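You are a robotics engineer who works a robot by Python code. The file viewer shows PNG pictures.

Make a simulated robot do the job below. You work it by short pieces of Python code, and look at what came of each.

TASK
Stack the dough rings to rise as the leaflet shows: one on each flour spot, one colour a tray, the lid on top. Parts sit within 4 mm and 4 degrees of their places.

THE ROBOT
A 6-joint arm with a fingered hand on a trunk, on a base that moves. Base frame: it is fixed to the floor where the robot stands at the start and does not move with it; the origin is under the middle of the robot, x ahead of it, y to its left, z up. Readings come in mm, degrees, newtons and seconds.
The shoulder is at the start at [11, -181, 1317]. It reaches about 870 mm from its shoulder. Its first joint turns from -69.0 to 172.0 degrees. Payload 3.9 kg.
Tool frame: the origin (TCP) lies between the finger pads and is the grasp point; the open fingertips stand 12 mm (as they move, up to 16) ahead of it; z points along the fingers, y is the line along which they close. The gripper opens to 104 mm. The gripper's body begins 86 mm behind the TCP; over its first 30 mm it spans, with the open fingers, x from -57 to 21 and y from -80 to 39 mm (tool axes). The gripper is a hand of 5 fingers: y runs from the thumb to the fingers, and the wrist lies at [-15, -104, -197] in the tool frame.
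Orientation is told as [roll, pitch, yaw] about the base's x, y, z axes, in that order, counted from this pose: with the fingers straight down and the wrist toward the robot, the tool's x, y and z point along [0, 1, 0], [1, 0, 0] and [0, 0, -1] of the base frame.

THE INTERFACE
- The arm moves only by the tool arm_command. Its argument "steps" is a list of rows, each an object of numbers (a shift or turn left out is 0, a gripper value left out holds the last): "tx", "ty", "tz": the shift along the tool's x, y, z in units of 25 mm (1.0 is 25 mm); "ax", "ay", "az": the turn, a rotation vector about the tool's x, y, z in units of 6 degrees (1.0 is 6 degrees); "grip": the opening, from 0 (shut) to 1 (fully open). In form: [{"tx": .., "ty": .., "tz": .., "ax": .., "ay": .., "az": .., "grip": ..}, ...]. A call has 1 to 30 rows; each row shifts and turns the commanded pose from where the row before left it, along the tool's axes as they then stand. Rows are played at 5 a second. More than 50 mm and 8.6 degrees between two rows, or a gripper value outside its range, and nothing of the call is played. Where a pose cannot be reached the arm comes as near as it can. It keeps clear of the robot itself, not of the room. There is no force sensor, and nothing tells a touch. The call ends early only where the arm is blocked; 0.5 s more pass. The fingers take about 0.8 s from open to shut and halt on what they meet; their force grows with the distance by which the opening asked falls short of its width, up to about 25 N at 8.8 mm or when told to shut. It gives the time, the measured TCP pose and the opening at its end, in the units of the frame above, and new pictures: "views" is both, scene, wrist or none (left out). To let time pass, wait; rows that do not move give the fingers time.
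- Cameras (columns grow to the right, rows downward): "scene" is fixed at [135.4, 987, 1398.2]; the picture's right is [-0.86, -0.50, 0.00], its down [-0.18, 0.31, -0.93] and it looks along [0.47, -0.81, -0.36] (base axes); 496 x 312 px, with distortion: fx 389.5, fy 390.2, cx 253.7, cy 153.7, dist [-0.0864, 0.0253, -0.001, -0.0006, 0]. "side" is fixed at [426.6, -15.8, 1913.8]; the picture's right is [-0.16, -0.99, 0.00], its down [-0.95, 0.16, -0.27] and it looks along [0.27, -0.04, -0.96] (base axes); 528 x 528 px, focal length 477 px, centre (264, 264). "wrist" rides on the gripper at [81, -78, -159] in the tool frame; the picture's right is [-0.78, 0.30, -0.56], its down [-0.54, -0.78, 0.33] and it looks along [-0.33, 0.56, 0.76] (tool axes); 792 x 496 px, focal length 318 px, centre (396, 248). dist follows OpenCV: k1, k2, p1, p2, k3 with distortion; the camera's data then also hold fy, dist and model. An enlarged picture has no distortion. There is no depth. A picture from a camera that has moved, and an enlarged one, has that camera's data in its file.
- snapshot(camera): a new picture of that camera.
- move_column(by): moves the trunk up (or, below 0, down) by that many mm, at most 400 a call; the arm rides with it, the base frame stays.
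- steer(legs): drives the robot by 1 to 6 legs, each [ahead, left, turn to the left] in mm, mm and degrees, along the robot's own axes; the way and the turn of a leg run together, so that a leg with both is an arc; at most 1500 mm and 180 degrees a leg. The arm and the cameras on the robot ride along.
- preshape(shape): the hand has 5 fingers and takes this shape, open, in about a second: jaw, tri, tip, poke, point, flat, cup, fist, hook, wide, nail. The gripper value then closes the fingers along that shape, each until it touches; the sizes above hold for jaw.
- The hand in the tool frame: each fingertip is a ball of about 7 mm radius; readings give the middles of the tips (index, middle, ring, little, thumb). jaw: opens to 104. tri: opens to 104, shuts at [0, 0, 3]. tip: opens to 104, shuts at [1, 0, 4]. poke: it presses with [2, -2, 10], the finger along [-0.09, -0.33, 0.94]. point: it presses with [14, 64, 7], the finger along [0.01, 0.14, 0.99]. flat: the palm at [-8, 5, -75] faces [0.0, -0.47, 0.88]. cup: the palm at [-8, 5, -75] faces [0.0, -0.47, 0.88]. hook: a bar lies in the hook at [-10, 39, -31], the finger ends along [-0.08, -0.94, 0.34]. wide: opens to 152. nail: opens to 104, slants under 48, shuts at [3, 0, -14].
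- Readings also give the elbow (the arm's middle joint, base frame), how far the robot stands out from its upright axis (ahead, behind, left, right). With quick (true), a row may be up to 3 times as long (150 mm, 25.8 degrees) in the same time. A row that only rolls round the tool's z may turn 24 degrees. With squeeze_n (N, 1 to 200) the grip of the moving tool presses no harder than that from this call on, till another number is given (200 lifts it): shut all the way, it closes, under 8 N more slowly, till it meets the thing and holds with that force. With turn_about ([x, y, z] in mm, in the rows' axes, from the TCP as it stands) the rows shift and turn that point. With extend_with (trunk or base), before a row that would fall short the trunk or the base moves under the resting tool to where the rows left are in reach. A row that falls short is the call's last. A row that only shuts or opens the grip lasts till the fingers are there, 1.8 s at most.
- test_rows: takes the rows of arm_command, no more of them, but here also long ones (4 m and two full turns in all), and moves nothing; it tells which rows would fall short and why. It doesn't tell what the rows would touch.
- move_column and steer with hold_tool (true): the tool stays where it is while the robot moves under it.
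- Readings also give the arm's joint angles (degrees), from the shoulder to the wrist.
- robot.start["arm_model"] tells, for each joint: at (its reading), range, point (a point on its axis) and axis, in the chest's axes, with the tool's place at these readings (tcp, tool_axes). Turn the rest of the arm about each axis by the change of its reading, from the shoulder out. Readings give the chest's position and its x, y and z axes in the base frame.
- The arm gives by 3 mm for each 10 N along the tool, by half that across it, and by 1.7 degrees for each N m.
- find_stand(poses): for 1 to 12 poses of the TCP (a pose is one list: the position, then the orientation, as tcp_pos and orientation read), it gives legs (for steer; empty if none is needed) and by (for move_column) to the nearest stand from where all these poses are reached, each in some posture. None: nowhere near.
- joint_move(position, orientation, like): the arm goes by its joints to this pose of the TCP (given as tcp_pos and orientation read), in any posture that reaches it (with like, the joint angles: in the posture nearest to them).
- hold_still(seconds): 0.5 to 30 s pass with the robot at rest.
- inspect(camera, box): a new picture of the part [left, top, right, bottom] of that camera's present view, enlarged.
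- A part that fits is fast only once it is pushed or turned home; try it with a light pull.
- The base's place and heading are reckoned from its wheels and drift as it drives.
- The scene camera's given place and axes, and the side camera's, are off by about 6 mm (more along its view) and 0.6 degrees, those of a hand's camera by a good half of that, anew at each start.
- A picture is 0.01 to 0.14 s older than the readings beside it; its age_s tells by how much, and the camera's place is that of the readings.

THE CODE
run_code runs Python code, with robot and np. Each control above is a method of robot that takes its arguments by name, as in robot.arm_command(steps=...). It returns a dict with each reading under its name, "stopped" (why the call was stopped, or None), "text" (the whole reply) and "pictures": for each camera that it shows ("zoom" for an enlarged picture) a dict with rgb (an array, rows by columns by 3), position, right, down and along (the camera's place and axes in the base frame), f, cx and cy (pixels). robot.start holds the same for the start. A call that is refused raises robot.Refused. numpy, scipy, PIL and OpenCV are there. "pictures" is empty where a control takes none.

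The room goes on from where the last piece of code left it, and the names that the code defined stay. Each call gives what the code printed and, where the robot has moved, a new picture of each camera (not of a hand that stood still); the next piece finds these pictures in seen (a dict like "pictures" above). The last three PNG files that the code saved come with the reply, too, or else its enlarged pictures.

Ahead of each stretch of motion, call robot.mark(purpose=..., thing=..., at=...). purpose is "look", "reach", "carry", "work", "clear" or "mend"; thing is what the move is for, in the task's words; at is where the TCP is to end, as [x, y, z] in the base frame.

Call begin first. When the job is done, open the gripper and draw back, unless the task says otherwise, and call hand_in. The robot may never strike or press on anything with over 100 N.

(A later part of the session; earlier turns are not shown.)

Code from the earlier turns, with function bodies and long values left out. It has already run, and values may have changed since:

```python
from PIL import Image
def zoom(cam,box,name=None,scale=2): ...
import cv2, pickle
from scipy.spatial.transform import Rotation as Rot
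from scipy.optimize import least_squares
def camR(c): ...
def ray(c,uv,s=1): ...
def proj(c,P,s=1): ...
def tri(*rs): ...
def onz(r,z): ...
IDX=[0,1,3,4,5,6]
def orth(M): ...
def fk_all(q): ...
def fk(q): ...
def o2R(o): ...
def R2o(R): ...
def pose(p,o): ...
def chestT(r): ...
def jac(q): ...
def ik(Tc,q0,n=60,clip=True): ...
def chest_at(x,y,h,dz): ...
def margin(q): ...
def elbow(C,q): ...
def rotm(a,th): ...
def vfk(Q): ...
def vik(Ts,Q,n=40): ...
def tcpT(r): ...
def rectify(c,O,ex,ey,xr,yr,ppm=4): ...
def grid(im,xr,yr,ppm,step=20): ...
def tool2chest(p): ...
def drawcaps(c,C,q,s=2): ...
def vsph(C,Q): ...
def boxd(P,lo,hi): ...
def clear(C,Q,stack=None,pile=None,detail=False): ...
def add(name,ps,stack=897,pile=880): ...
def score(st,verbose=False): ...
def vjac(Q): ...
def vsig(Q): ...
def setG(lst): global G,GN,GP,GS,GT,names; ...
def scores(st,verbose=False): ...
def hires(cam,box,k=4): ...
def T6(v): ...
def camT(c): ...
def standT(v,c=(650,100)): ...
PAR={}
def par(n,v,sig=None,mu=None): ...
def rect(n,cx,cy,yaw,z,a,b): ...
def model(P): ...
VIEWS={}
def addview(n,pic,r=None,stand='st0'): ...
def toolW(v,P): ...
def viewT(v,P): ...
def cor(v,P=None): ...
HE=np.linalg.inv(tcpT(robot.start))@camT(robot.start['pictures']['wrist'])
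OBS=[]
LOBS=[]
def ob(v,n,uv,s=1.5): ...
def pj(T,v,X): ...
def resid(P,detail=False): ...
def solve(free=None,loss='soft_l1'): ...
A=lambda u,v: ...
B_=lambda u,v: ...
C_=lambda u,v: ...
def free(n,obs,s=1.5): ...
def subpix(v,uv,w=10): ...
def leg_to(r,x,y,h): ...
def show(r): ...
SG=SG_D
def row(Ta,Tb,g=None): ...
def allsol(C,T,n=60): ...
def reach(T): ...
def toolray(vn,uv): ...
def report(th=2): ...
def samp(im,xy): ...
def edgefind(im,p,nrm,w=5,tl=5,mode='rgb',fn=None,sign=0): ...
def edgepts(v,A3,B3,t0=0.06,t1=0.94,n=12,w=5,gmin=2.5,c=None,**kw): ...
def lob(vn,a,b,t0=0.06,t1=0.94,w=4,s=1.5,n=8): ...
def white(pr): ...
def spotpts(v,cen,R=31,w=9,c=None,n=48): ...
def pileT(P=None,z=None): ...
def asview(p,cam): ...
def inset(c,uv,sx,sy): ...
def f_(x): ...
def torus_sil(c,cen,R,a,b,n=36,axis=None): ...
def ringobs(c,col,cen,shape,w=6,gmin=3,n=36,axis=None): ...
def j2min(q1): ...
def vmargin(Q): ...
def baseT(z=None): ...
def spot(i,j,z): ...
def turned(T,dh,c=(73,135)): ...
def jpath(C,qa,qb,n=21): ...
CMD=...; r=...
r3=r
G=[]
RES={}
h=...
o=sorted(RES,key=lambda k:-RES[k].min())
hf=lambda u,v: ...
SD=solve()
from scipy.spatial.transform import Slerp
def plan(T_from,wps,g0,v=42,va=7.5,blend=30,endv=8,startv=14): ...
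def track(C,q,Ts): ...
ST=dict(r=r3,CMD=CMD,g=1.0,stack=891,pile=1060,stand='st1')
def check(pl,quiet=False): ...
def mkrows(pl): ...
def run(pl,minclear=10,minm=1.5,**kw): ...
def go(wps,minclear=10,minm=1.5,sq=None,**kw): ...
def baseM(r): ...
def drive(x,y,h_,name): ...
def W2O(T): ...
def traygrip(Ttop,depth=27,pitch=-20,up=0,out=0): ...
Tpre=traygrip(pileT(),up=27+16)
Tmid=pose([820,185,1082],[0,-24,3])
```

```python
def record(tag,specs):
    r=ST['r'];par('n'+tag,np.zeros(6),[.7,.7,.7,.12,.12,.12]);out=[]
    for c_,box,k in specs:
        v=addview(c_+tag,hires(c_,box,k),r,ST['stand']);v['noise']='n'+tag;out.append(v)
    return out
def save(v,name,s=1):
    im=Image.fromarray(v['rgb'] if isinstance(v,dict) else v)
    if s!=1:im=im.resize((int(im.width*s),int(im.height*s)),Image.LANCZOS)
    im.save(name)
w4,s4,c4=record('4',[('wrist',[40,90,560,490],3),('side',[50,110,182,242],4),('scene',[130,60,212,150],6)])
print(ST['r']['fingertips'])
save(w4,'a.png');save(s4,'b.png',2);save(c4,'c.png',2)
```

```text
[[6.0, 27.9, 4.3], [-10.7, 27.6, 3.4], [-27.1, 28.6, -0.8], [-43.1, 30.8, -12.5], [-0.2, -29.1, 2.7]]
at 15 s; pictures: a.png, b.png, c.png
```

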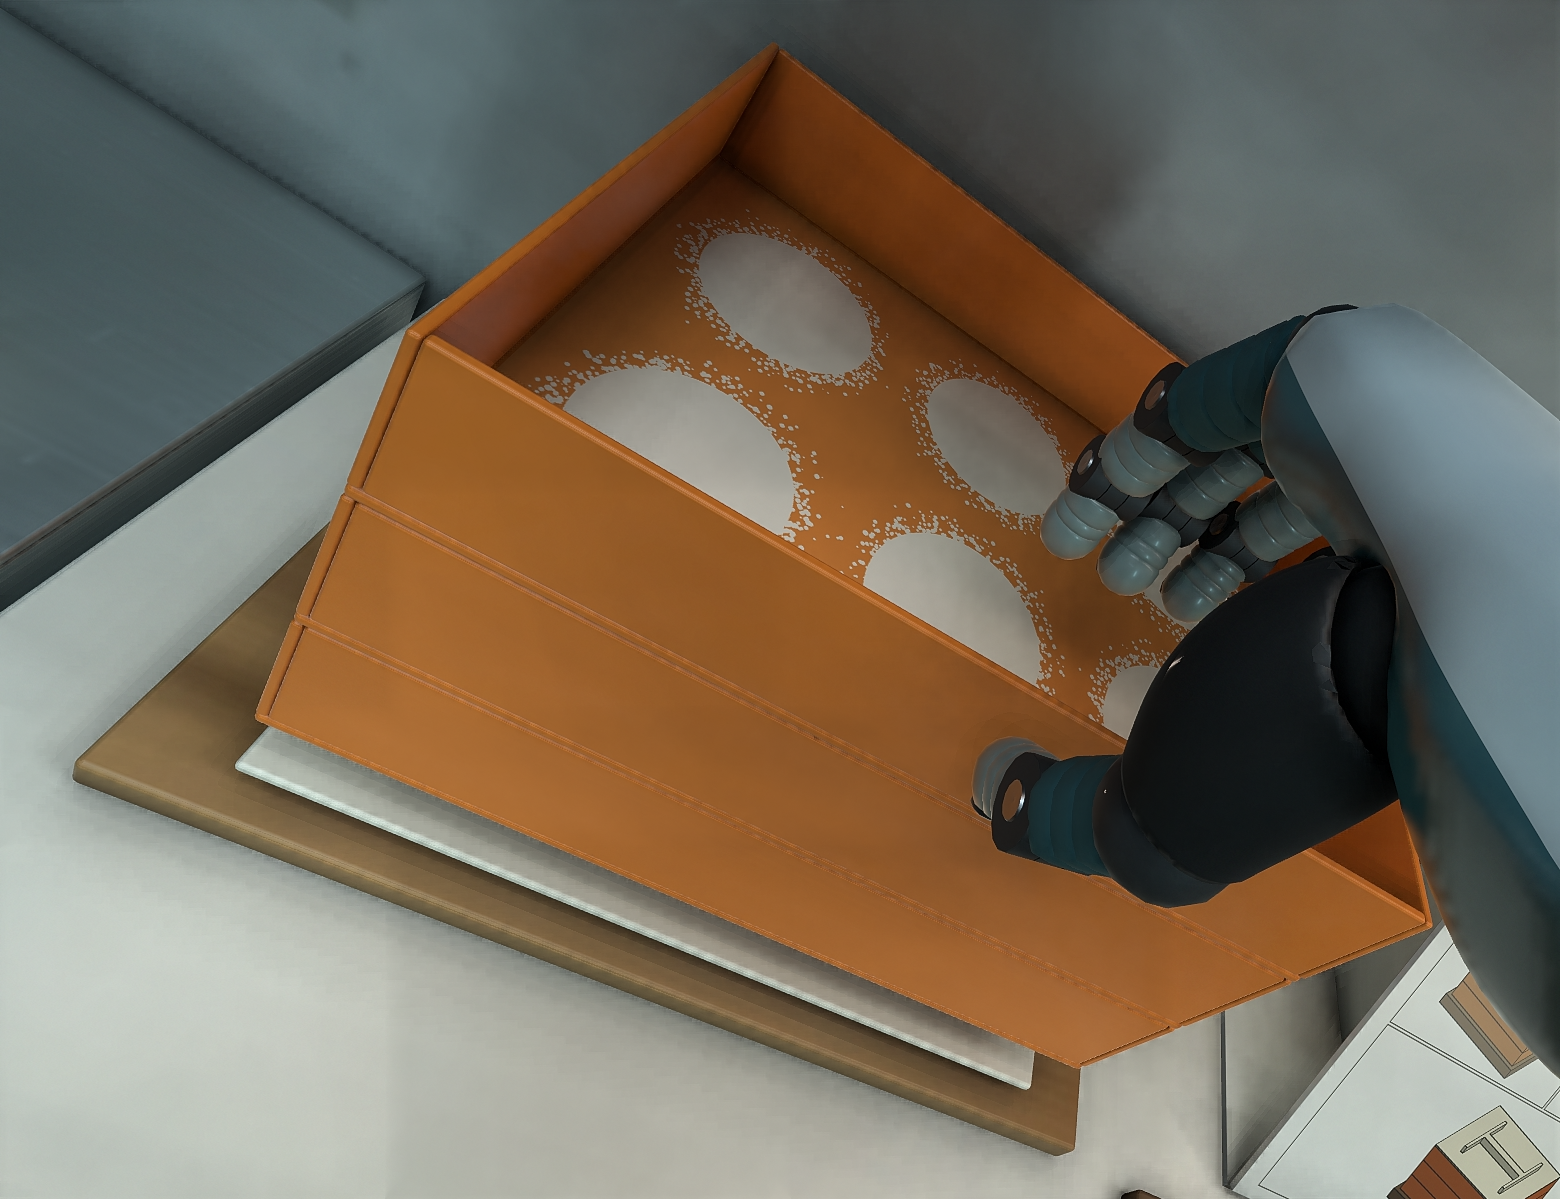

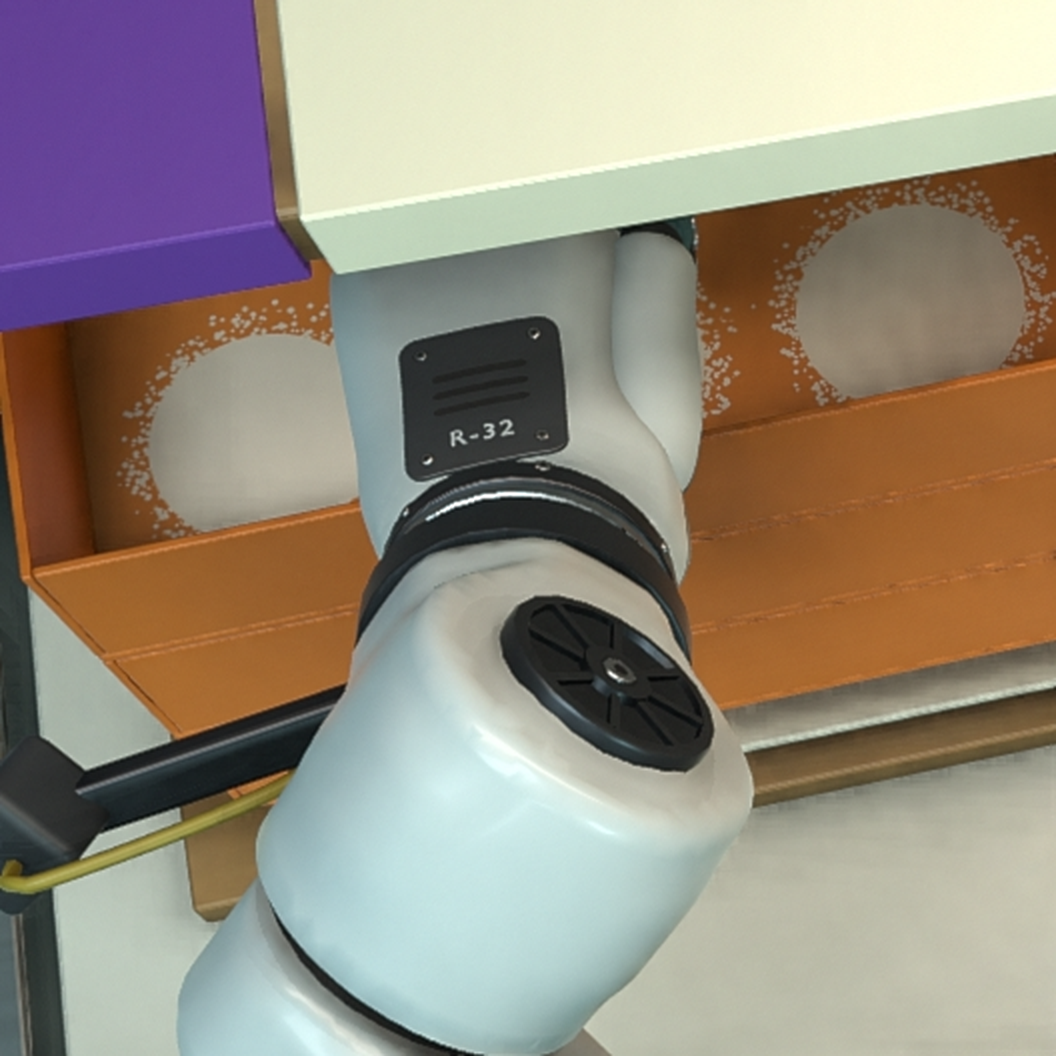

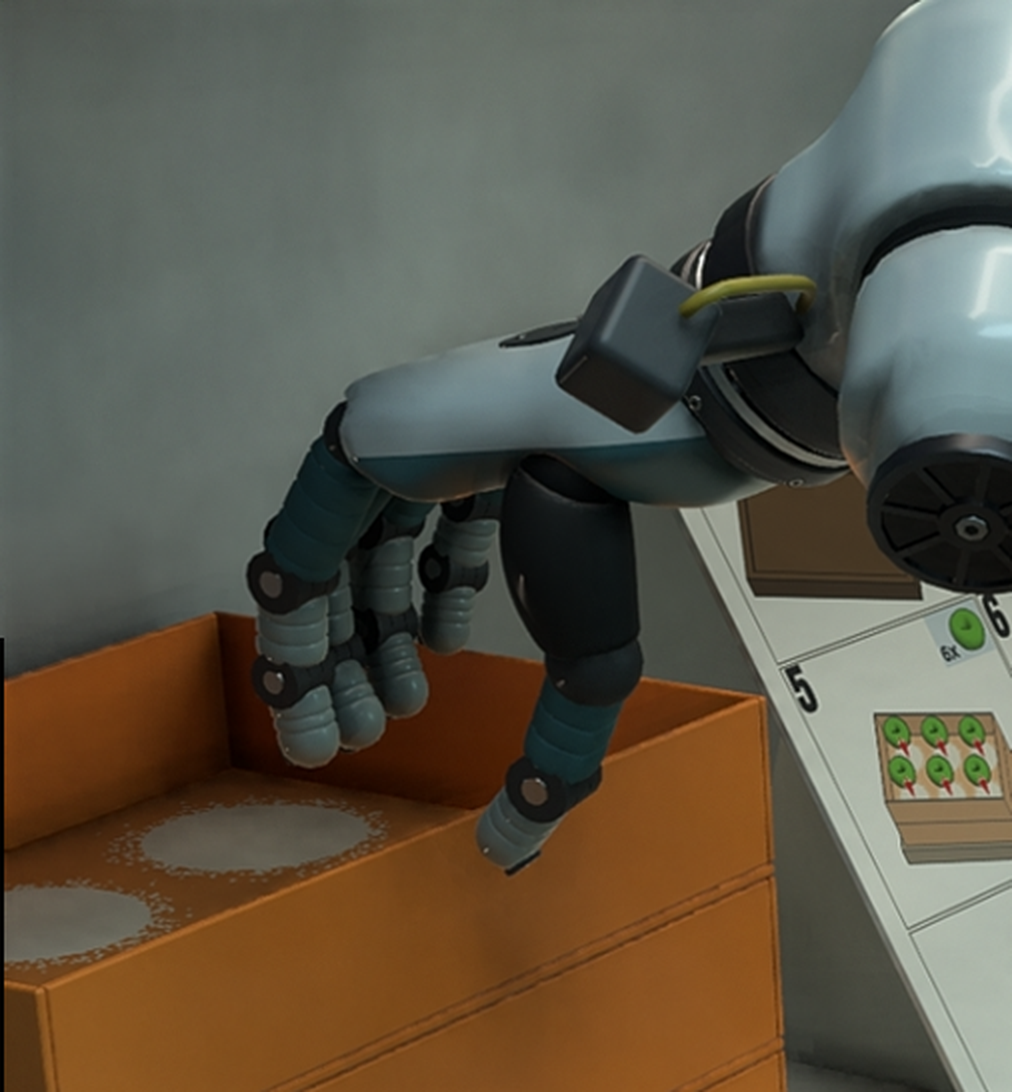

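```python
for n,uv in dict(t3FL=(409,330),t3BL=(777,43),t3FR=(1432,926),t0FR=(1081,1069),t0FL=(254,718),pdFL=(76,765),pdFR=(1075,1146),p_lfL=(1232,1190)).items(): ob('wrist4',n,uv,4)
for n,uv in dict(h_s1=hf(421,356),h_s2=hf(534,333),h_s3=hf(542,435),h_s4=hf(427,460)).items(): ob('side4',n,uv,1)
ob('scene4','h_fl',hf(796,483),1.5)
solve(['st2','n4'])
# generic rounded-edge and spot terms
par('spots',[-45.5,42.5,85,30],[3,2,2,2])
COBS=[]
_res0=resid
RHO=1.2
def trayF(P):
    p=P['pile'];T=np.eye(4);T[:3,:3]=Rot.from_euler('z',p[2],degrees=True).as_matrix();T[:3,3]=[p[0],p[1],p[3]];return T
def circ_res(Tc,v,Tt,cen,R,uv):
    M=np.linalg.inv(Tt)@Tc;d=np.c_[(uv-[v['cx'],v['cy']])/v['f'],np.ones(len(uv))]@M[:3,:3].T;o=M[:3,3]
    X=o+d*((cen[2]-o[2])/d[:,2])[:,None];e=X[:,:2]-cen[:2];rr=np.linalg.norm(e,axis=1);e/=rr[:,None]
    Mi=np.linalg.inv(M);Y=np.c_[cen[:2]+R*e,np.full(len(e),cen[2])];tg=np.c_[-e[:,1],e[:,0],0*rr]
    def pp(Y):
        q=Y@Mi[:3,:3].T+Mi[:3,3];return q[:,:2]/q[:,2:]*v['f']+[v['cx'],v['cy']]
    a=pp(Y);t=pp(Y+0.1*tg)-a;t/=np.linalg.norm(t,axis=1)[:,None];return (uv-a)[:,0]*t[:,1]-(uv-a)[:,1]*t[:,0]
def edge_res(Tc,v,Tt,a,b,rho,uv):
    M=np.linalg.inv(Tc)@Tt;A=M[:3,:3]@a+M[:3,3];B=M[:3,:3]@b+M[:3,3];d=np.c_[(uv-[v['cx'],v['cy']])/v['f'],np.ones(len(uv))]
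    u=(B-A)/np.linalg.norm(B-A);n=np.cross(d,u);nn=np.linalg.norm(n,axis=1);dist=(n@A)/nn
    dep=np.linalg.norm(np.cross(A,u))/nn
    return (dist-rho)*v['f']/dep
def tray_edges(dims=(190,270),h=50,dz=0):
    a,b=dims[0]/2-RHO,dims[1]/2-RHO;t,m=-RHO+dz,-h+RHO+dz;E={}
    K=dict(FL=(-a,b),FR=(-a,-b),BR=(a,-b),BL=(a,b))
    for nm,p,q in (('F','FL','FR'),('R','FR','BR'),('B','BR','BL'),('L','BL','FL')):
        E['top'+nm]=(np.r_[K[p],t],np.r_[K[q],t]);E['bot'+nm]=(np.r_[K[p],m],np.r_[K[q],m])
    for k in K:E['v'+k]=(np.r_[K[k],t],np.r_[K[k],m])
    return E
def sil_pts(c,Tt,a,b,t0=.08,t1=.92,n=10,w=5,rho=RHO,inner=None,**kw):
    """points on the outer silhouette of a rounded edge; returns signed radius and points"""
    Tc=camT(c);A=(Tt@np.r_[a,1])[:3];B=(Tt@np.r_[b,1])[:3];nrm=np.cross(A-Tc[:3,3],B-A);nrm/=np.linalg.norm(nrm)
    ref=(Tt@np.r_[inner if inner is not None else [0,0,-25],1])[:3]
    if nrm@(A-ref)<0:nrm=-nrm
    p=edgepts(c,A+rho*nrm,B+rho*nrm,t0,t1,n,w,c=c,**kw)
    e=edge_res(Tc,c,Tt,a,b,0,proj(c,(A+B)/2+rho*nrm))
    return rho*np.sign(e[0]),p
EOBS=[]
def resid(P,detail=False):
    R=_res0(P,detail);Tt=trayF(P);s=P['spots'];out=[]
    for vn,i,j,uv in COBS:
        v=VIEWS[vn];e=circ_res(viewT(v,P),v,Tt,np.array([s[1]*i,s[2]*j,s[0]]),s[3],uv);out.append((vn,'spot-%d%d'%(i,j),e))
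    for vn,nm,lev,rho,uv in EOBS:
        v=VIEWS[vn];a,b=tray_edges(P['tray'][:2],P['tray'][3],-lev*P['tray'][3])[nm];out.append((vn,'e-%s%d'%(nm,lev),edge_res(viewT(v,P),v,Tt,a,b,rho,uv)))
    if detail:return R+out
    return np.concatenate([R]+[o[2]/2.0 for o in out])
def addspots(vn,ids,n=20):
    for i,j in ids:
        cen=(trayF(PAR)@[42.5*i,85*j,PAR['spots'][0],1])[:3];p=spotpts(VIEWS[vn],cen,30,4,n=n)
        v=VIEWS[vn];e=circ_res(viewT(v,PAR),v,trayF(PAR),np.array([42.5*i,85*j,PAR['spots'][0]]),30,p);COBS.append((vn,i,j,p))
def addedge(vn,nm,lev=0,t0=.08,t1=.92):
    a,b=tray_edges(PAR['tray'][:2],PAR['tray'][3],-lev*PAR['tray'][3])[nm];rho,p=sil_pts(cor(VIEWS[vn]),trayF(PAR),a,b,t0,t1,8,4,inner=[0,0,-25-50*lev])
    if len(p)>2:EOBS.append((vn,nm,lev,rho,p))
LOBS[:]=[l for l in LOBS if l[1][0]!='t'];OBS[:]=[(o[0],o[1],o[2],8) if o[1][0]=='t' else o for o in OBS]
for vn,es in {'side0':[('vFL',0),('vFL',2),('botF',2),('topL',0,.55,.95)],'scene0':[('topB',0),('topR',0),('vBL',0),('vBL',2),('vFR',0),('vFR',2)],
 'wrist1':[('topL',0),('topB',0)],'wrist2':[('topL',0),('topB',0),('vFL',0),('vFL',2),('vFR',1),('vFR',2),('botF',2)],'wrist3':[('topB',0),('topR',0),('vFR',0),('vFR',2),('vFL',1)],
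 'wrist4':[('topL',0),('topB',0,.45,.95),('vFL',0),('vFL',2),('vFR',0),('vFR',2),('botF',2)]}.items():
    for e_ in es:addedge(vn,*e_)
addspots('side0',[(-1,1),(-1,0),(-1,-1)]);addspots('wrist2',[(1,1),(1,0)]);addspots('scene0',[(1,0),(1,-1)]);addspots('wrist1',[(1,1),(1,0)]);addspots('wrist4',[(1,1),(1,0),(-1,1),(-1,0)],30)
SD=solve(loss='cauchy')
for k in ['scene','side','wrist','base','pile','tray','spots','st1','st2','n4']:print(k,PAR[k].round(2).tolist(),SD[k].round(2).tolist())
print([(d[0],d[1],len(d[2]),float(np.median(d[2]).round(1)),float(np.median(np.abs(d[2])).round(1))) for d in resid(PAR,True) if d[1][:2] in('e-','sp')])
X4=toolW(VIEWS['wrist4'],PAR);print('tool in tray frame',(np.linalg.inv(trayF(PAR))@X4)[:3,3],R2o((np.linalg.inv(trayF(PAR))@X4)[:3,:3]))
```

```text
cost 169.0 n 741
cost 100.1 n 1064
scene [0.47, 2.98, 1.87, 0.04, -0.23, -0.33] [2.68, 1.61, 3.37, 0.07, 0.12, 0.08]
side [-0.44, -1.15, 1.88, 0.03, 0.26, 0.28] [1.62, 1.64, 2.18, 0.08, 0.08, 0.12]
wrist [-0.29, 1.28, -6.24, -0.07, -0.05, 0.16] [0.58, 0.67, 0.97, 0.1, 0.1, 0.09]
base [678.09, 195.98, 1.81, 889.94, 209.4, 289.5, 184.76, 264.05] [1.5, 1.68, 0.14, 0.97, 0.68, 0.8, 0.68, 0.76]
pile [1001.09, 190.18, 3.18, 1057.78] [2.0, 2.09, 0.16, 0.91]
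tray [189.32, 269.18, 3.0, 50.18] [0.75, 0.79, 2.0, 0.24]
spots [-45.58, 42.35, 84.84, 30.1] [0.27, 0.22, 0.28, 0.12]
st1 [0.78, 0.07, -0.12] [1.33, 1.49, 0.13]
st2 [0.16, 1.13, -0.19] [1.76, 1.91, 0.18]
n4 [0.04, -0.25, 0.84, 0.0, 0.01, 0.02] [0.69, 0.71, 0.66, 0.08, 0.08, 0.11]
[('side0', 'spot--11', 17, 0.0, 0.7), ('side0', 'spot--10', 16, -0.1, 0.6), ('side0', 'spot--1-1', 14, 0.3, 0.6), ('wrist2', 'spot-11', 18, -0.1, 0.2), ('wrist2', 'spot-10', 19, -0.2, 0.5), ('scene0', 'spot-10', 20, -0.3, 0.4), ('scene0', 'spot-1-1', 20, -0.3, 0.4), ('wrist1', 'spot-11', 17, 0.0, 0.4), ('wrist1', 'spot-10', 17, 0.0, 0.3), ('wrist4', 'spot-11', 28, 0.1, 0.2), ('wrist4', 'spot-10', 27, 0.1, 0.4), ('wrist4', 'spot--11', 15, 0.5, 0.8), ('wrist4', 'spot--10', 16, 0.5, 0.9), ('side0', 'e-vFL0', 8, -0.2, 0.2), ('side0', 'e-vFL2', 8, -0.7, 0.7), ('side0', 'e-botF2', 8, 0.4, 0.4), ('side0', 'e-topL0', 6, 0.1, 0.1), ('scene0', 'e-topB0', 8, -0.1, 0.1), ('scene0', 'e-topR0', 8, 0.2, 0.3), ('scene0', 'e-vBL0', 8, -0.3, 0.3), ('scene0', 'e-vBL2', 8, -0.3, 0.3), ('scene0', 'e-vFR0', 7, 0.8, 0.8), ('scene0', 'e-vFR2', 8, 0.0, 0.0), ('wrist1', 'e-topL0', 8, 0.1, 0.1), ('wrist1', 'e-topB0', 8, 0.2, 0.2), ('wrist2', 'e-topL0', 8, -0.3, 0.3), ('wrist2', 'e-topB0', 8, 0.3, 0.3), ('wrist2', 'e-vFL0', 8, -0.0, 0.0), ('wrist2', 'e-vFL2', 8, -0.0, 0.0), ('wrist2', 'e-vFR1', 4, 1.3, 1.3), ('wrist2', 'e-vFR2', 5, -3.8, 3.8), ('wrist2', 'e-botF2', 7, -0.9, 0.9), ('wrist3', 'e-topB0', 8, 0.1, 0.1), ('wrist3', 'e-topR0', 8, 0.2, 0.2), ('wrist3', 'e-vFR2', 6, -2.3, 2.3), ('wrist3', 'e-vFL1', 8, 0.4, 0.4), ('wrist4', 'e-topL0', 7, -0.7, 0.7), ('wrist4', 'e-topB0', 5, -0.8, 0.8), ('wrist4', 'e-vFR0', 4, -3.4, 3.4), ('wrist4', 'e-vFR2', 8, 1.3, 1.3), ('wrist4', 'e-botF2', 8, 0.3, 0.3)]
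tool in tray frame [-93.5   3.5  15.4] [  0.1 -20.    0.2]
at 15 s; pictures: none, as the robot has not moved
```

```python
def sync(X):
    """X: true tool pose in the room, from pictures"""
    ST['CMD']=W2O(X)
def grip(g,sq=None,extra=0):
    rows=[dict(grip=float(g))]+[dict(tx=0.)]*extra
    r=robot.arm_command(steps=rows,**({} if sq is None else dict(squeeze_n=sq)));ST.update(r=r,g=g);show(r);print(r['fingertips']);return r
sync(X4)
Tg=traygrip(trayF(PAR))
robot.mark(purpose='reach',thing='top tray of the pile',at=[float(a) for a in Tg[:3,3]])
go([(W2O(Tg),0.28)],v=20)
grip(0)
```

```text
rows 3 ikerr 0.0 margin 51.0 sig 81.0 clear (23, 'pile', 6) dq 3.0 qend [ 27.  40.  64.  -1. -49.  43.]
None t 16.1 tcp [908.7, 186.9, 1030.0] [0.1, -20.0, 3.6] w 28.9 q [26.7, 39.6, 0.0, 64.7, -0.4, -49.4, 43.2] base [54.4, 171.9, 51.0] chest [40.8, 146.9, 1351.3]
cmd-meas [-1.4 -2.2  0.8] [-0.0, -0.18, 0.22]
None t 18.1 tcp [906.9, 185.8, 1028.8] [-0.1, -19.6, 3.7] w 0.0 q [26.8, 39.7, 0.0, 64.7, 0.0, -49.6, 42.7] base [54.4, 172.0, 51.0] chest [41.1, 147.0, 1351.3]
[[6.2, 3.2, 3.6], [-9.8, 3.5, 2.9], [-27.8, 2.0, 1.2], [-43.6, 5.5, -13.3], [1.5, -9.8, 2.0]]
at 18 s; pictures: scene, wrist, side
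```

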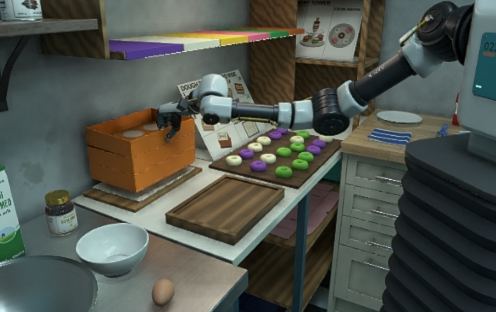

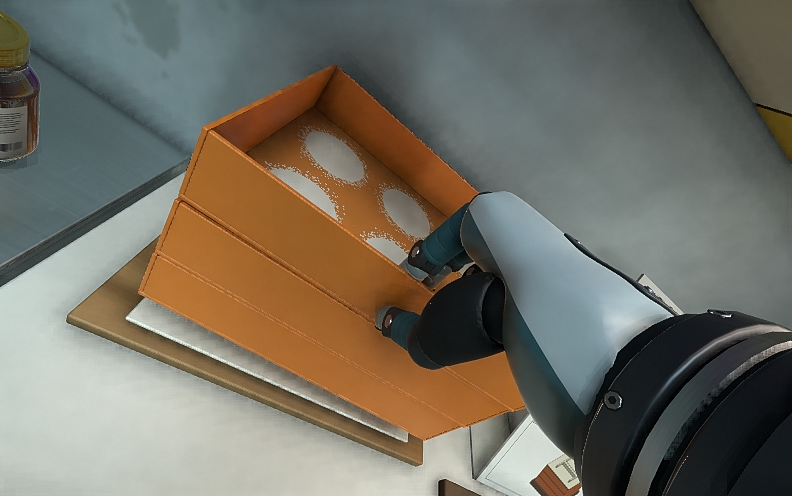

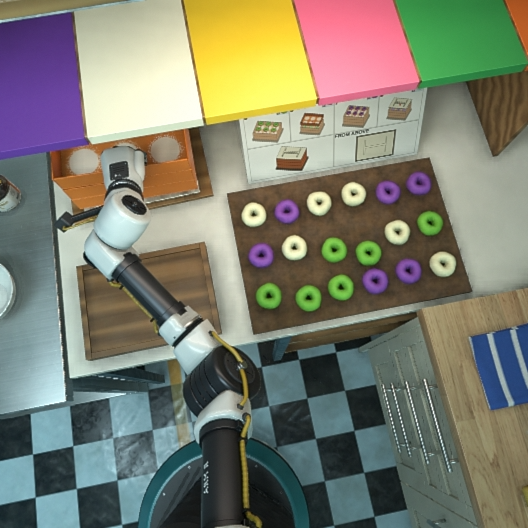

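```python
w5,s5,c5=record('5',[('wrist',[40,50,560,490],3),('side',[45,110,220,242],4),('scene',[80,95,215,215],5)])
save(w5,'a.png');save(s5,'b.png',2);save(c5,'c.png',2)
```

```text
at 18 s; pictures: a.png, b.png, c.png
```

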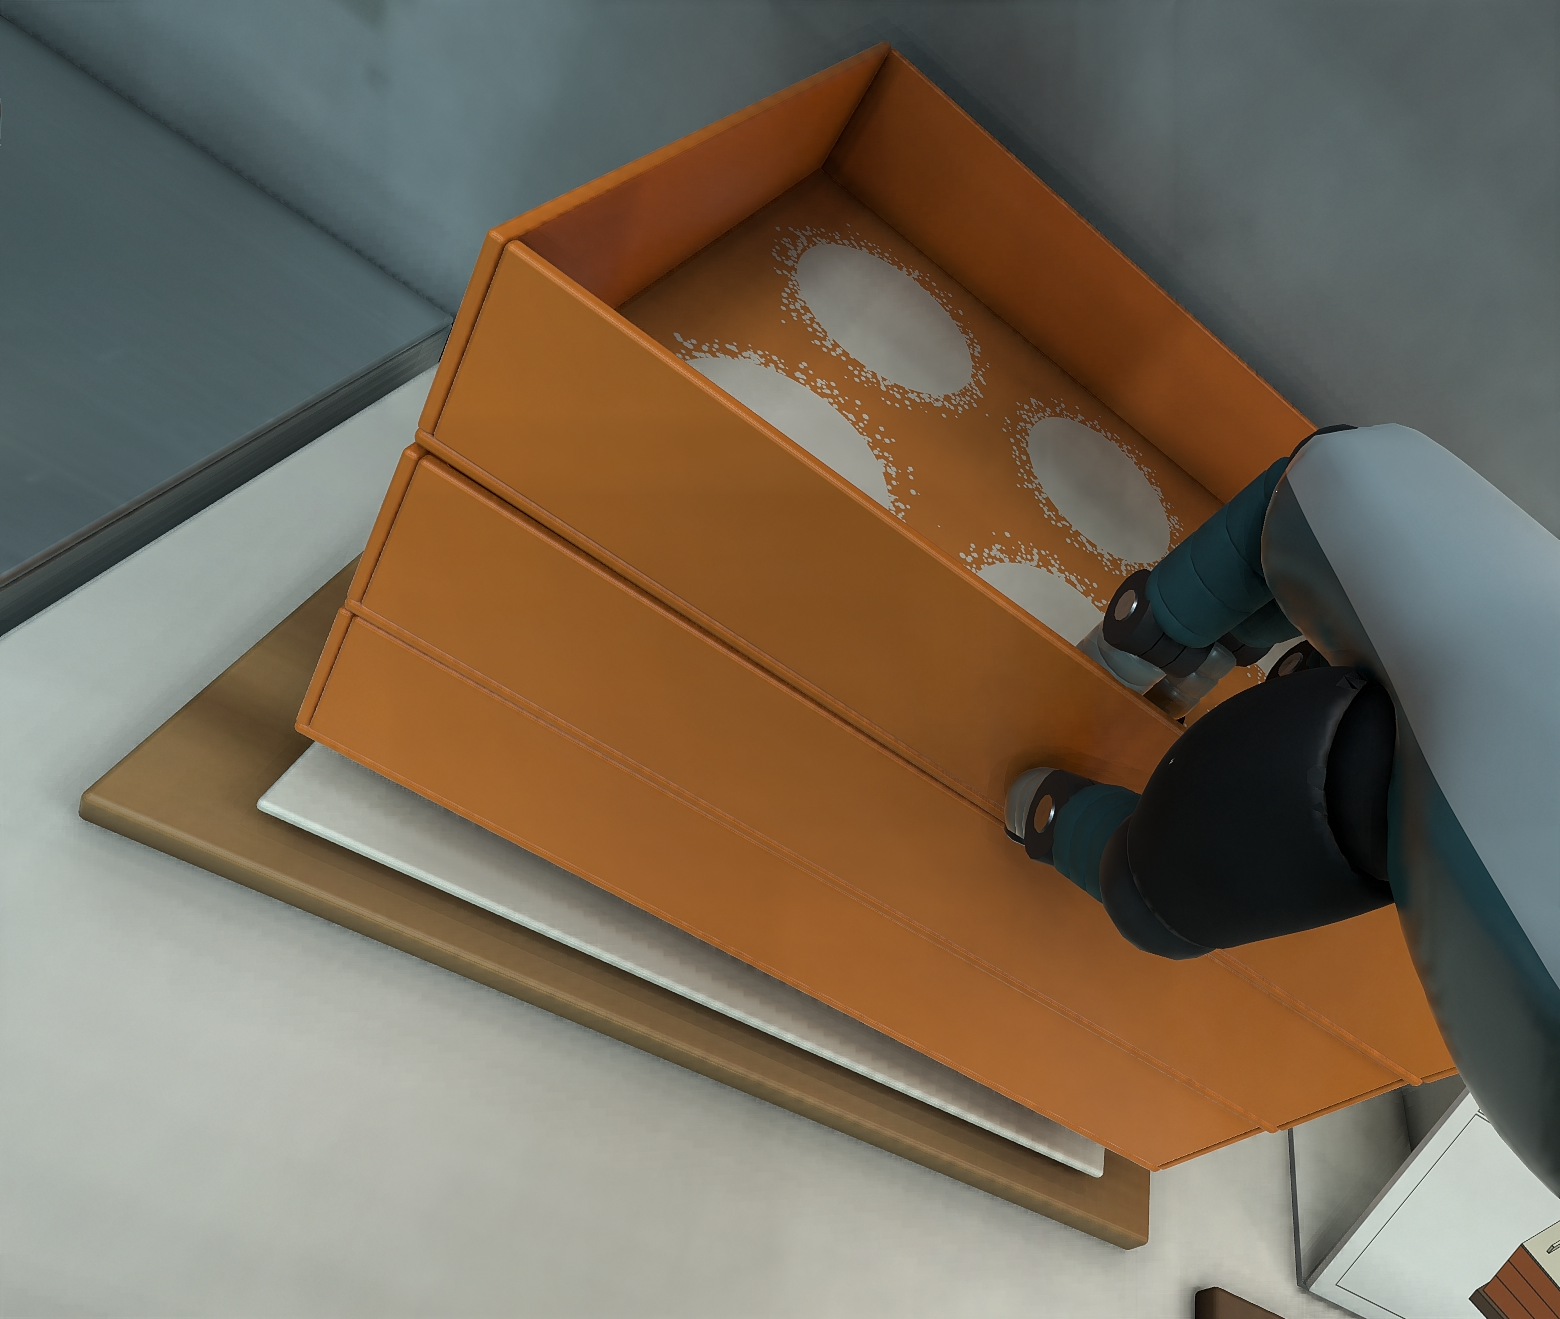

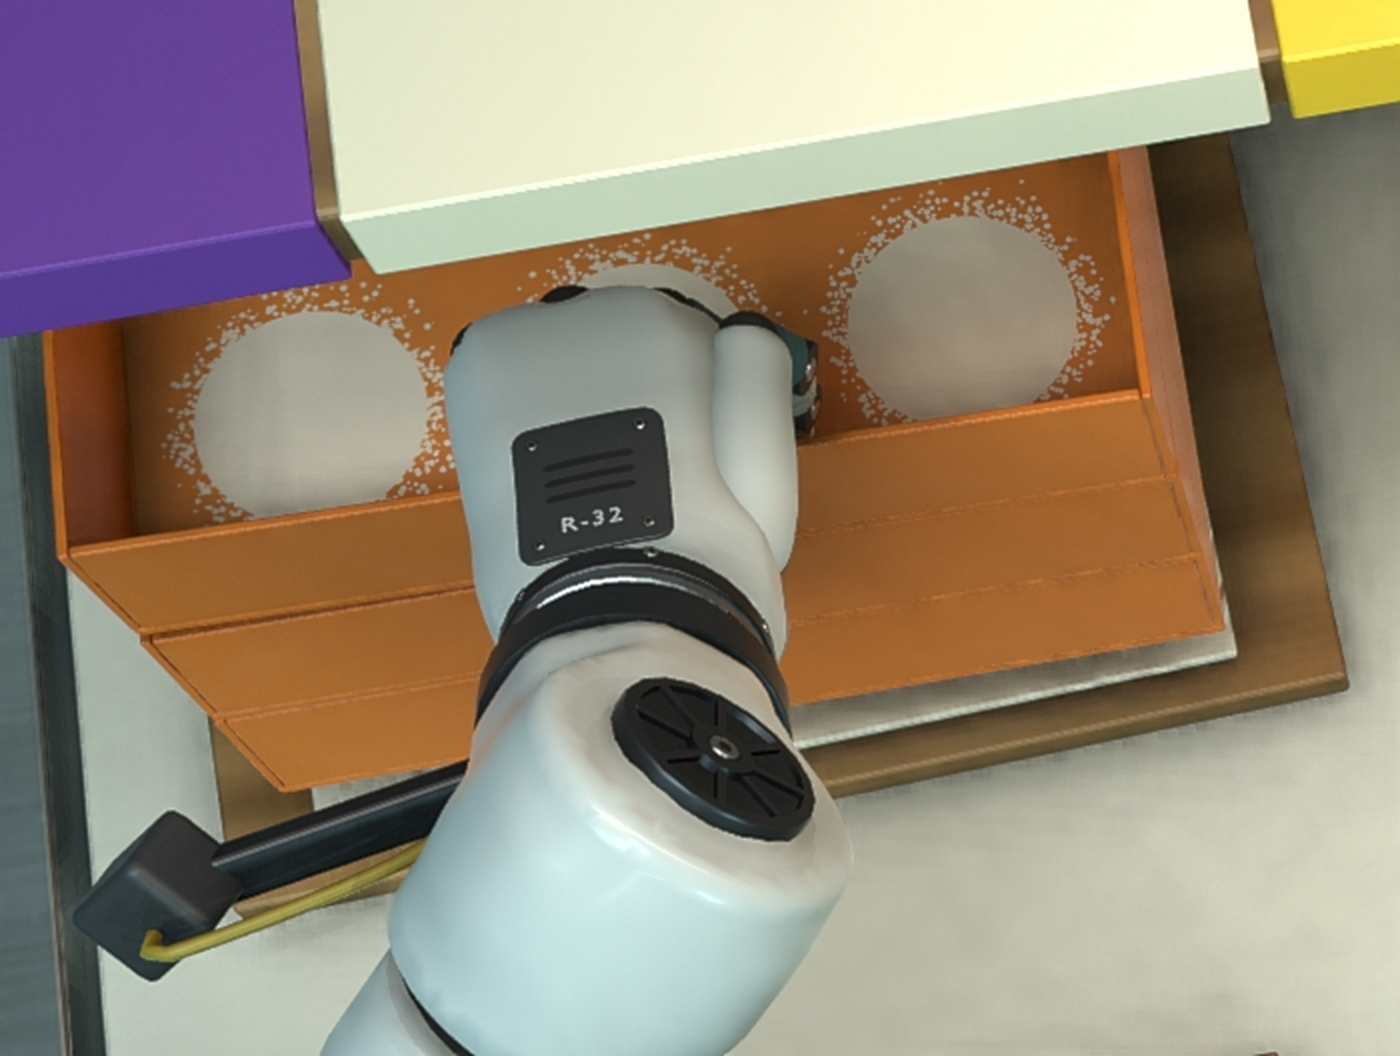

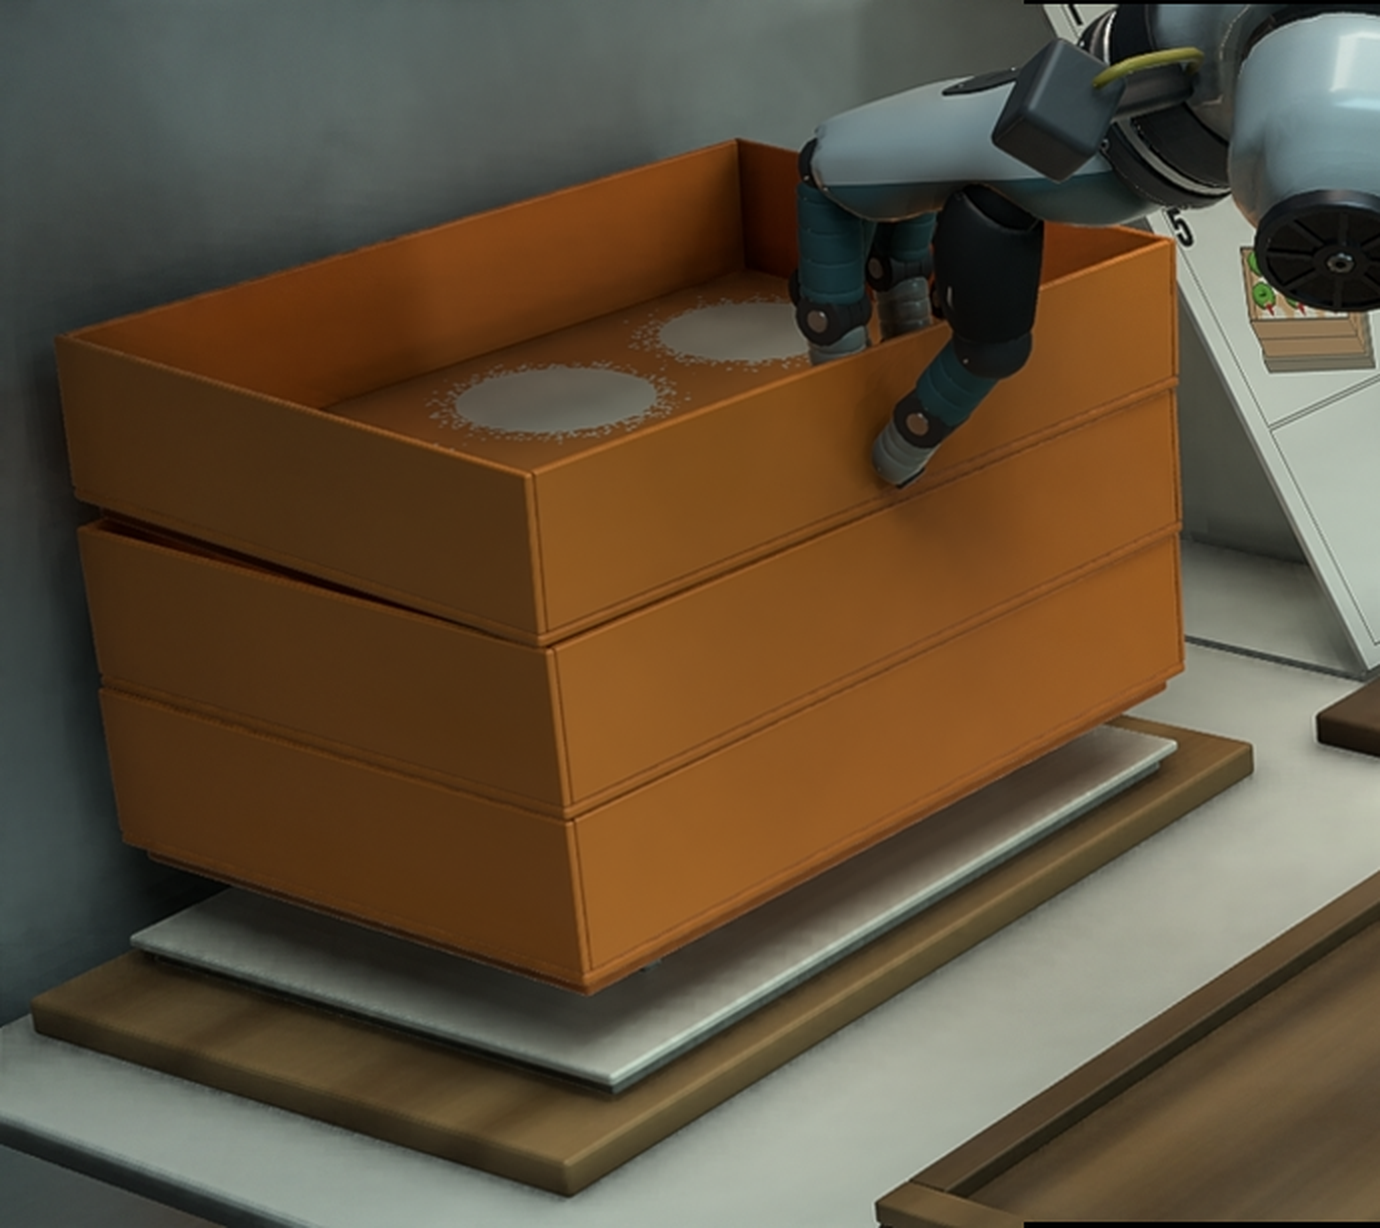

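```python
TD=(189.4,269.3);FLOOR=-45.6;SPX,SPY=42.4,84.85
CORN={'FL':(-1,1),'FR':(-1,-1),'BR':(1,-1),'BL':(1,1)}
def tcorner(n): 
    u,v=CORN[n[1:]];return np.array([u*(TD[0]/2-.3),v*(TD[1]/2-.3),-0.3 if n[0]=='t' else -49.7])
def fit_pts(Tinit,obs):
    def f(x):
        T=Tinit@T6(x);return np.concatenate([proj(c,(T@np.r_[tcorner(n),1])[:3])[0]-uv for c,n,uv in obs])
    s=least_squares(f,np.zeros(6),loss='soft_l1');return Tinit@T6(s.x),np.abs(s.fun).max()
def spots_T(c,Tt,i,j,w=5,n=40):
    out=[];cen=np.array([SPX*i,SPY*j,FLOOR]);H,Wd=c['rgb'].shape[:2]
    for a in np.linspace(0,2*np.pi,n,endpoint=False):
        e=np.array([np.cos(a),np.sin(a),0]);t=np.array([-e[1],e[0],0]);X=np.array([cen+30*e,cen+30*e+t,cen+31*e])
        o=np.linalg.inv(Tt)@np.r_[c['position'],1];Y=X[0]+(o[:3]-X[0])*(0-X[0,2])/(o[2]-X[0,2])
        if abs(Y[0])>89 or abs(Y[1])>129:continue
        P=proj(c,X@Tt[:3,:3].T+Tt[:3,3])
        if not(12<P[0,0]<Wd-12 and 12<P[0,1]<H-12):continue
        d=P[1]-P[0];d/=np.linalg.norm(d);nr=np.array([-d[1],d[0]])
        if nr@(P[2]-P[0])<0:nr=-nr
        q,g=edgefind(c['rgb'],P[0],nr,w,3,fn=white,sign=-1)
        if q is None or g<5:continue
        ins=samp(c['rgb'],(q-4*nr)[None,None])[0,0];outs=samp(c['rgb'],(q+3*nr)[None,None])[0,0]
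        if ins[2]>0.72*ins[0] and ins[2]<1.15*ins[0] and outs[2]<0.55*outs[0]:out.append(q)
    return np.array(out).reshape(-1,2)
ALLSP=[(i,j) for i in(-1,1) for j in(-1,0,1)]
def orange(pr): return pr[...,0]-pr[...,2]
def tray_obs(c,Tt,edges,spots=ALLSP,w=5):
    O=[];E=tray_edges(TD,50)
    for e in edges:
        nm,t0,t1=(e,.08,.92) if isinstance(e,str) else e
        rho,p=sil_pts(c,Tt,*E[nm],t0,t1,10,w)
        if len(p)>2:O.append(('e',nm,rho,p))
    for i,j in spots:
        p=spots_T(c,Tt,i,j,w)
        if len(p)>4:O.append(('s',(i,j),0,p))
    return O
def tray_res(Tc,c,Tt,O):
    E=tray_edges(TD,50)
    return [edge_res(Tc,c,Tt,*E[n],rho,p) if k=='e' else circ_res(Tc,c,Tt,np.array([SPX*n[0],SPY*n[1],FLOOR]),30.1,p) for k,n,rho,p in O]
def fit_tray(Tinit,cams,ws=(8,4),verbose=True,prior=None):
    T=Tinit
    for w in ws:
        OO=[(c,camT(c),tray_obs(c,T,ed,sp,w)) for c,ed,sp in cams]
        def f(x):
            Tt=T@T6(x);R=[r for c,Tc,O in OO for r in tray_res(Tc,c,Tt,O)]
            if prior is not None:R.append(prior(Tt))
            return np.concatenate(R+[x*0.01])
        s=least_squares(f,np.zeros(6),loss='cauchy',f_scale=1.0 if w<6 else 2.0,x_scale=[1,1,1,.3,.3,.3]);T=T@T6(s.x)
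    if verbose:
        for c,Tc,O in OO:print('  ',c.get('cam'),[(o[1],len(r),round(float(np.median(r)),1),round(float(np.median(np.abs(r))),1)) for o,r in zip(O,tray_res(Tc,c,T,O))])
        print('   sd',np.sqrt(np.diag(np.linalg.pinv(s.jac.T@s.jac))).round(2).tolist())
    return T
def desc(T): return T[:3,3].round(1).tolist(),Rot.from_matrix(T[:3,:3]).as_euler('xyz',degrees=True).round(2).tolist()
cw5=cor(w5);T5,e=fit_pts(trayF(PAR),[(cw5,'tFL',(489,231)),(cw5,'tBL',(887,41)),(cw5,'bFL',(414,439)),(cw5,'bFR',(1418,1086)),(cor(c5),'tBR',hf(737,138)),(cor(c5),'tFR',hf(1176,238)),(cor(c5),'tBL',hf(54,337))]);print(desc(T5),e)
WE=['topL',('topB',.4,.95),'vFL']
T5=fit_tray(T5,[(cw5,WE,ALLSP)]);print(desc(T5))
INH=np.linalg.inv(toolW(w5,PAR))@T5;print('tool in tray',np.linalg.inv(INH)[:3,3],R2o(np.linalg.inv(INH)[:3,:3]))
Th=baseT();Th[2,3]+=50
robot.mark(purpose='carry',thing='first tray onto the base',at=[float(a) for a in (Th@np.linalg.inv(INH))[:3,3]])
Tl=ST['CMD'].copy();Tl[2,3]+=26
go([(Tl,0)],v=16,startv=8)
```

```text
([997.8, 184.6, 1061.2], [-0.52, -2.28, -0.7]) 3.2097316531525166
   wrist [('topL', 10, -0.2, 0.2), ('topB', 9, 0.1, 0.1), ('vFL', 10, 0.1, 0.1), ((-1, 0), 5, 0.3, 0.4), ((-1, 1), 8, 0.1, 0.5), ((1, 0), 25, 0.3, 0.3), ((1, 1), 26, -0.1, 0.3)]
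   sd [0.23, 0.1, 0.18, 0.08, 0.09, 0.08]
([997.2, 184.5, 1060.5], [-0.09, -2.2, -0.58])
tool in tray [-91.    0.8 -28.2] [  0.2 -17.4   4. ]
rows 3 ikerr 0.0 margin 51.0 sig 82.0 clear (31, 'pile', 6) dq 2.0 qend [ 28.  41.  67.   1. -53.  42.]
None t 19.0 tcp [908.4, 185.5, 1057.4] [0.1, -19.7, 3.6] w 0.0 q [27.5, 41.2, 0.0, 68.1, 1.8, -53.7, 41.8] base [54.4, 171.9, 51.0] chest [41.1, 146.7, 1351.3]
cmd-meas [-1.1 -0.8 -0.6] [-0.3, -0.18, 0.22]
at 19 s; pictures: scene, wrist, side
```

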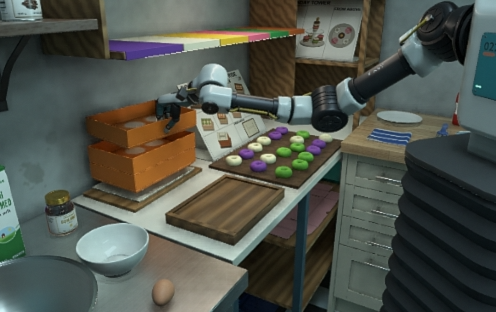

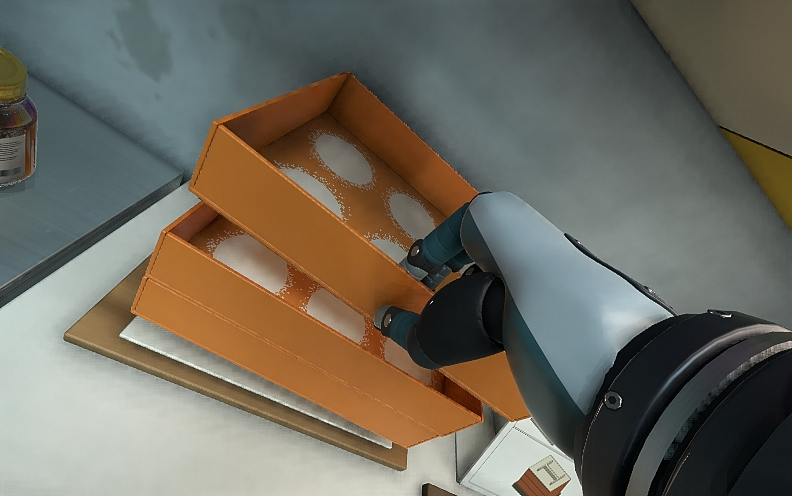

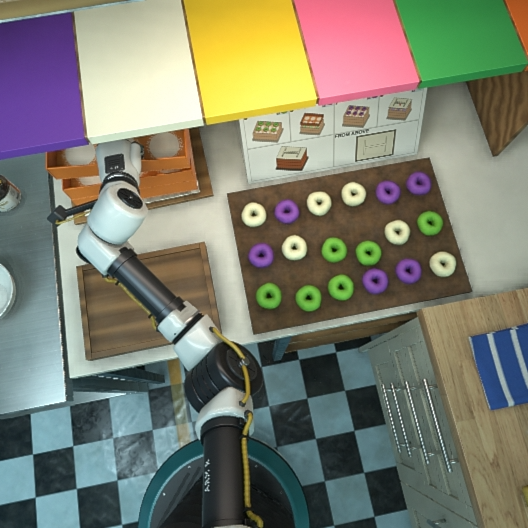

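```python
def toolnow(): return standT(PAR[ST['stand']])@tcpT(ST['r'])
def look(cam,box,k,X=None):
    p=hires(cam,box,k);p['T']=camT(p)
    T=(toolnow() if X is None else X)@HE@T6(PAR['wrist']) if cam=='wrist' else p['T']@T6(PAR[cam])
    p.update(position=T[:3,3],right=T[:3,0],down=T[:3,1],along=T[:3,2]);return p
def recam(p,X):
    T=X@HE@T6(PAR['wrist']);p=dict(p);p.update(position=T[:3,3],right=T[:3,0],down=T[:3,1],along=T[:3,2]);return p
def drawtray(c,Tt,im=None,col=(0,255,255)):
    im=c['rgb'].copy() if im is None else im;pp=lambda X:(proj(c,np.atleast_2d(X)@Tt[:3,:3].T+Tt[:3,3])*16-8).astype(np.int32)
    for a,b in tray_edges(TD,50).values():cv2.polylines(im,[pp(np.array([a,b]))],False,col,1,cv2.LINE_AA,4)
    a=np.linspace(0,2*np.pi,40)
    for i,j in ALLSP:cv2.polylines(im,[pp(np.c_[SPX*i+30*np.cos(a),SPY*j+30*np.sin(a),0*a+FLOOR])],False,col,1,cv2.LINE_AA,4)
    return im
cw=look('wrist',[130,50,560,440],3)
X=toolnow();T6_,e=fit_pts(X@INH,[(cw,n,((u-130)*3,(v-50)*3)) for n,(u,v) in dict(tFL=(213,121),tBL=(350,71),bFL=(189,188),bFR=(513,422)).items()]);print(desc(T6_),e)
T6_=fit_tray(T6_,[(cw,WE+[('botF',.05,.3)],ALLSP)],ws=(10,6,4));print(desc(T6_))
INH=np.linalg.inv(X)@T6_;print('tool in tray',np.linalg.inv(INH)[:3,3],R2o(np.linalg.inv(INH)[:3,:3]))
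save(drawtray(cw,T6_),'a.png')
```

```text
([999.5, 179.2, 1090.5], [-0.71, -3.12, -4.97]) 1.638468287595174
   wrist [('topL', 10, -0.2, 0.5), ('topB', 6, -0.1, 0.1), ('vFL', 10, 0.0, 0.1), ('botF', 6, 0.3, 0.3), ((-1, 1), 9, 0.5, 0.8), ((1, 0), 18, 0.2, 0.3), ((1, 1), 26, -0.2, 0.4)]
   sd [0.24, 0.14, 0.24, 0.09, 0.1, 0.09]
([998.5, 178.9, 1089.5], [0.18, -2.53, -4.22])
tool in tray [-91.3   0.2 -28.1] [  0.3 -17.2   7.6]
at 19 s; pictures: a.png
```

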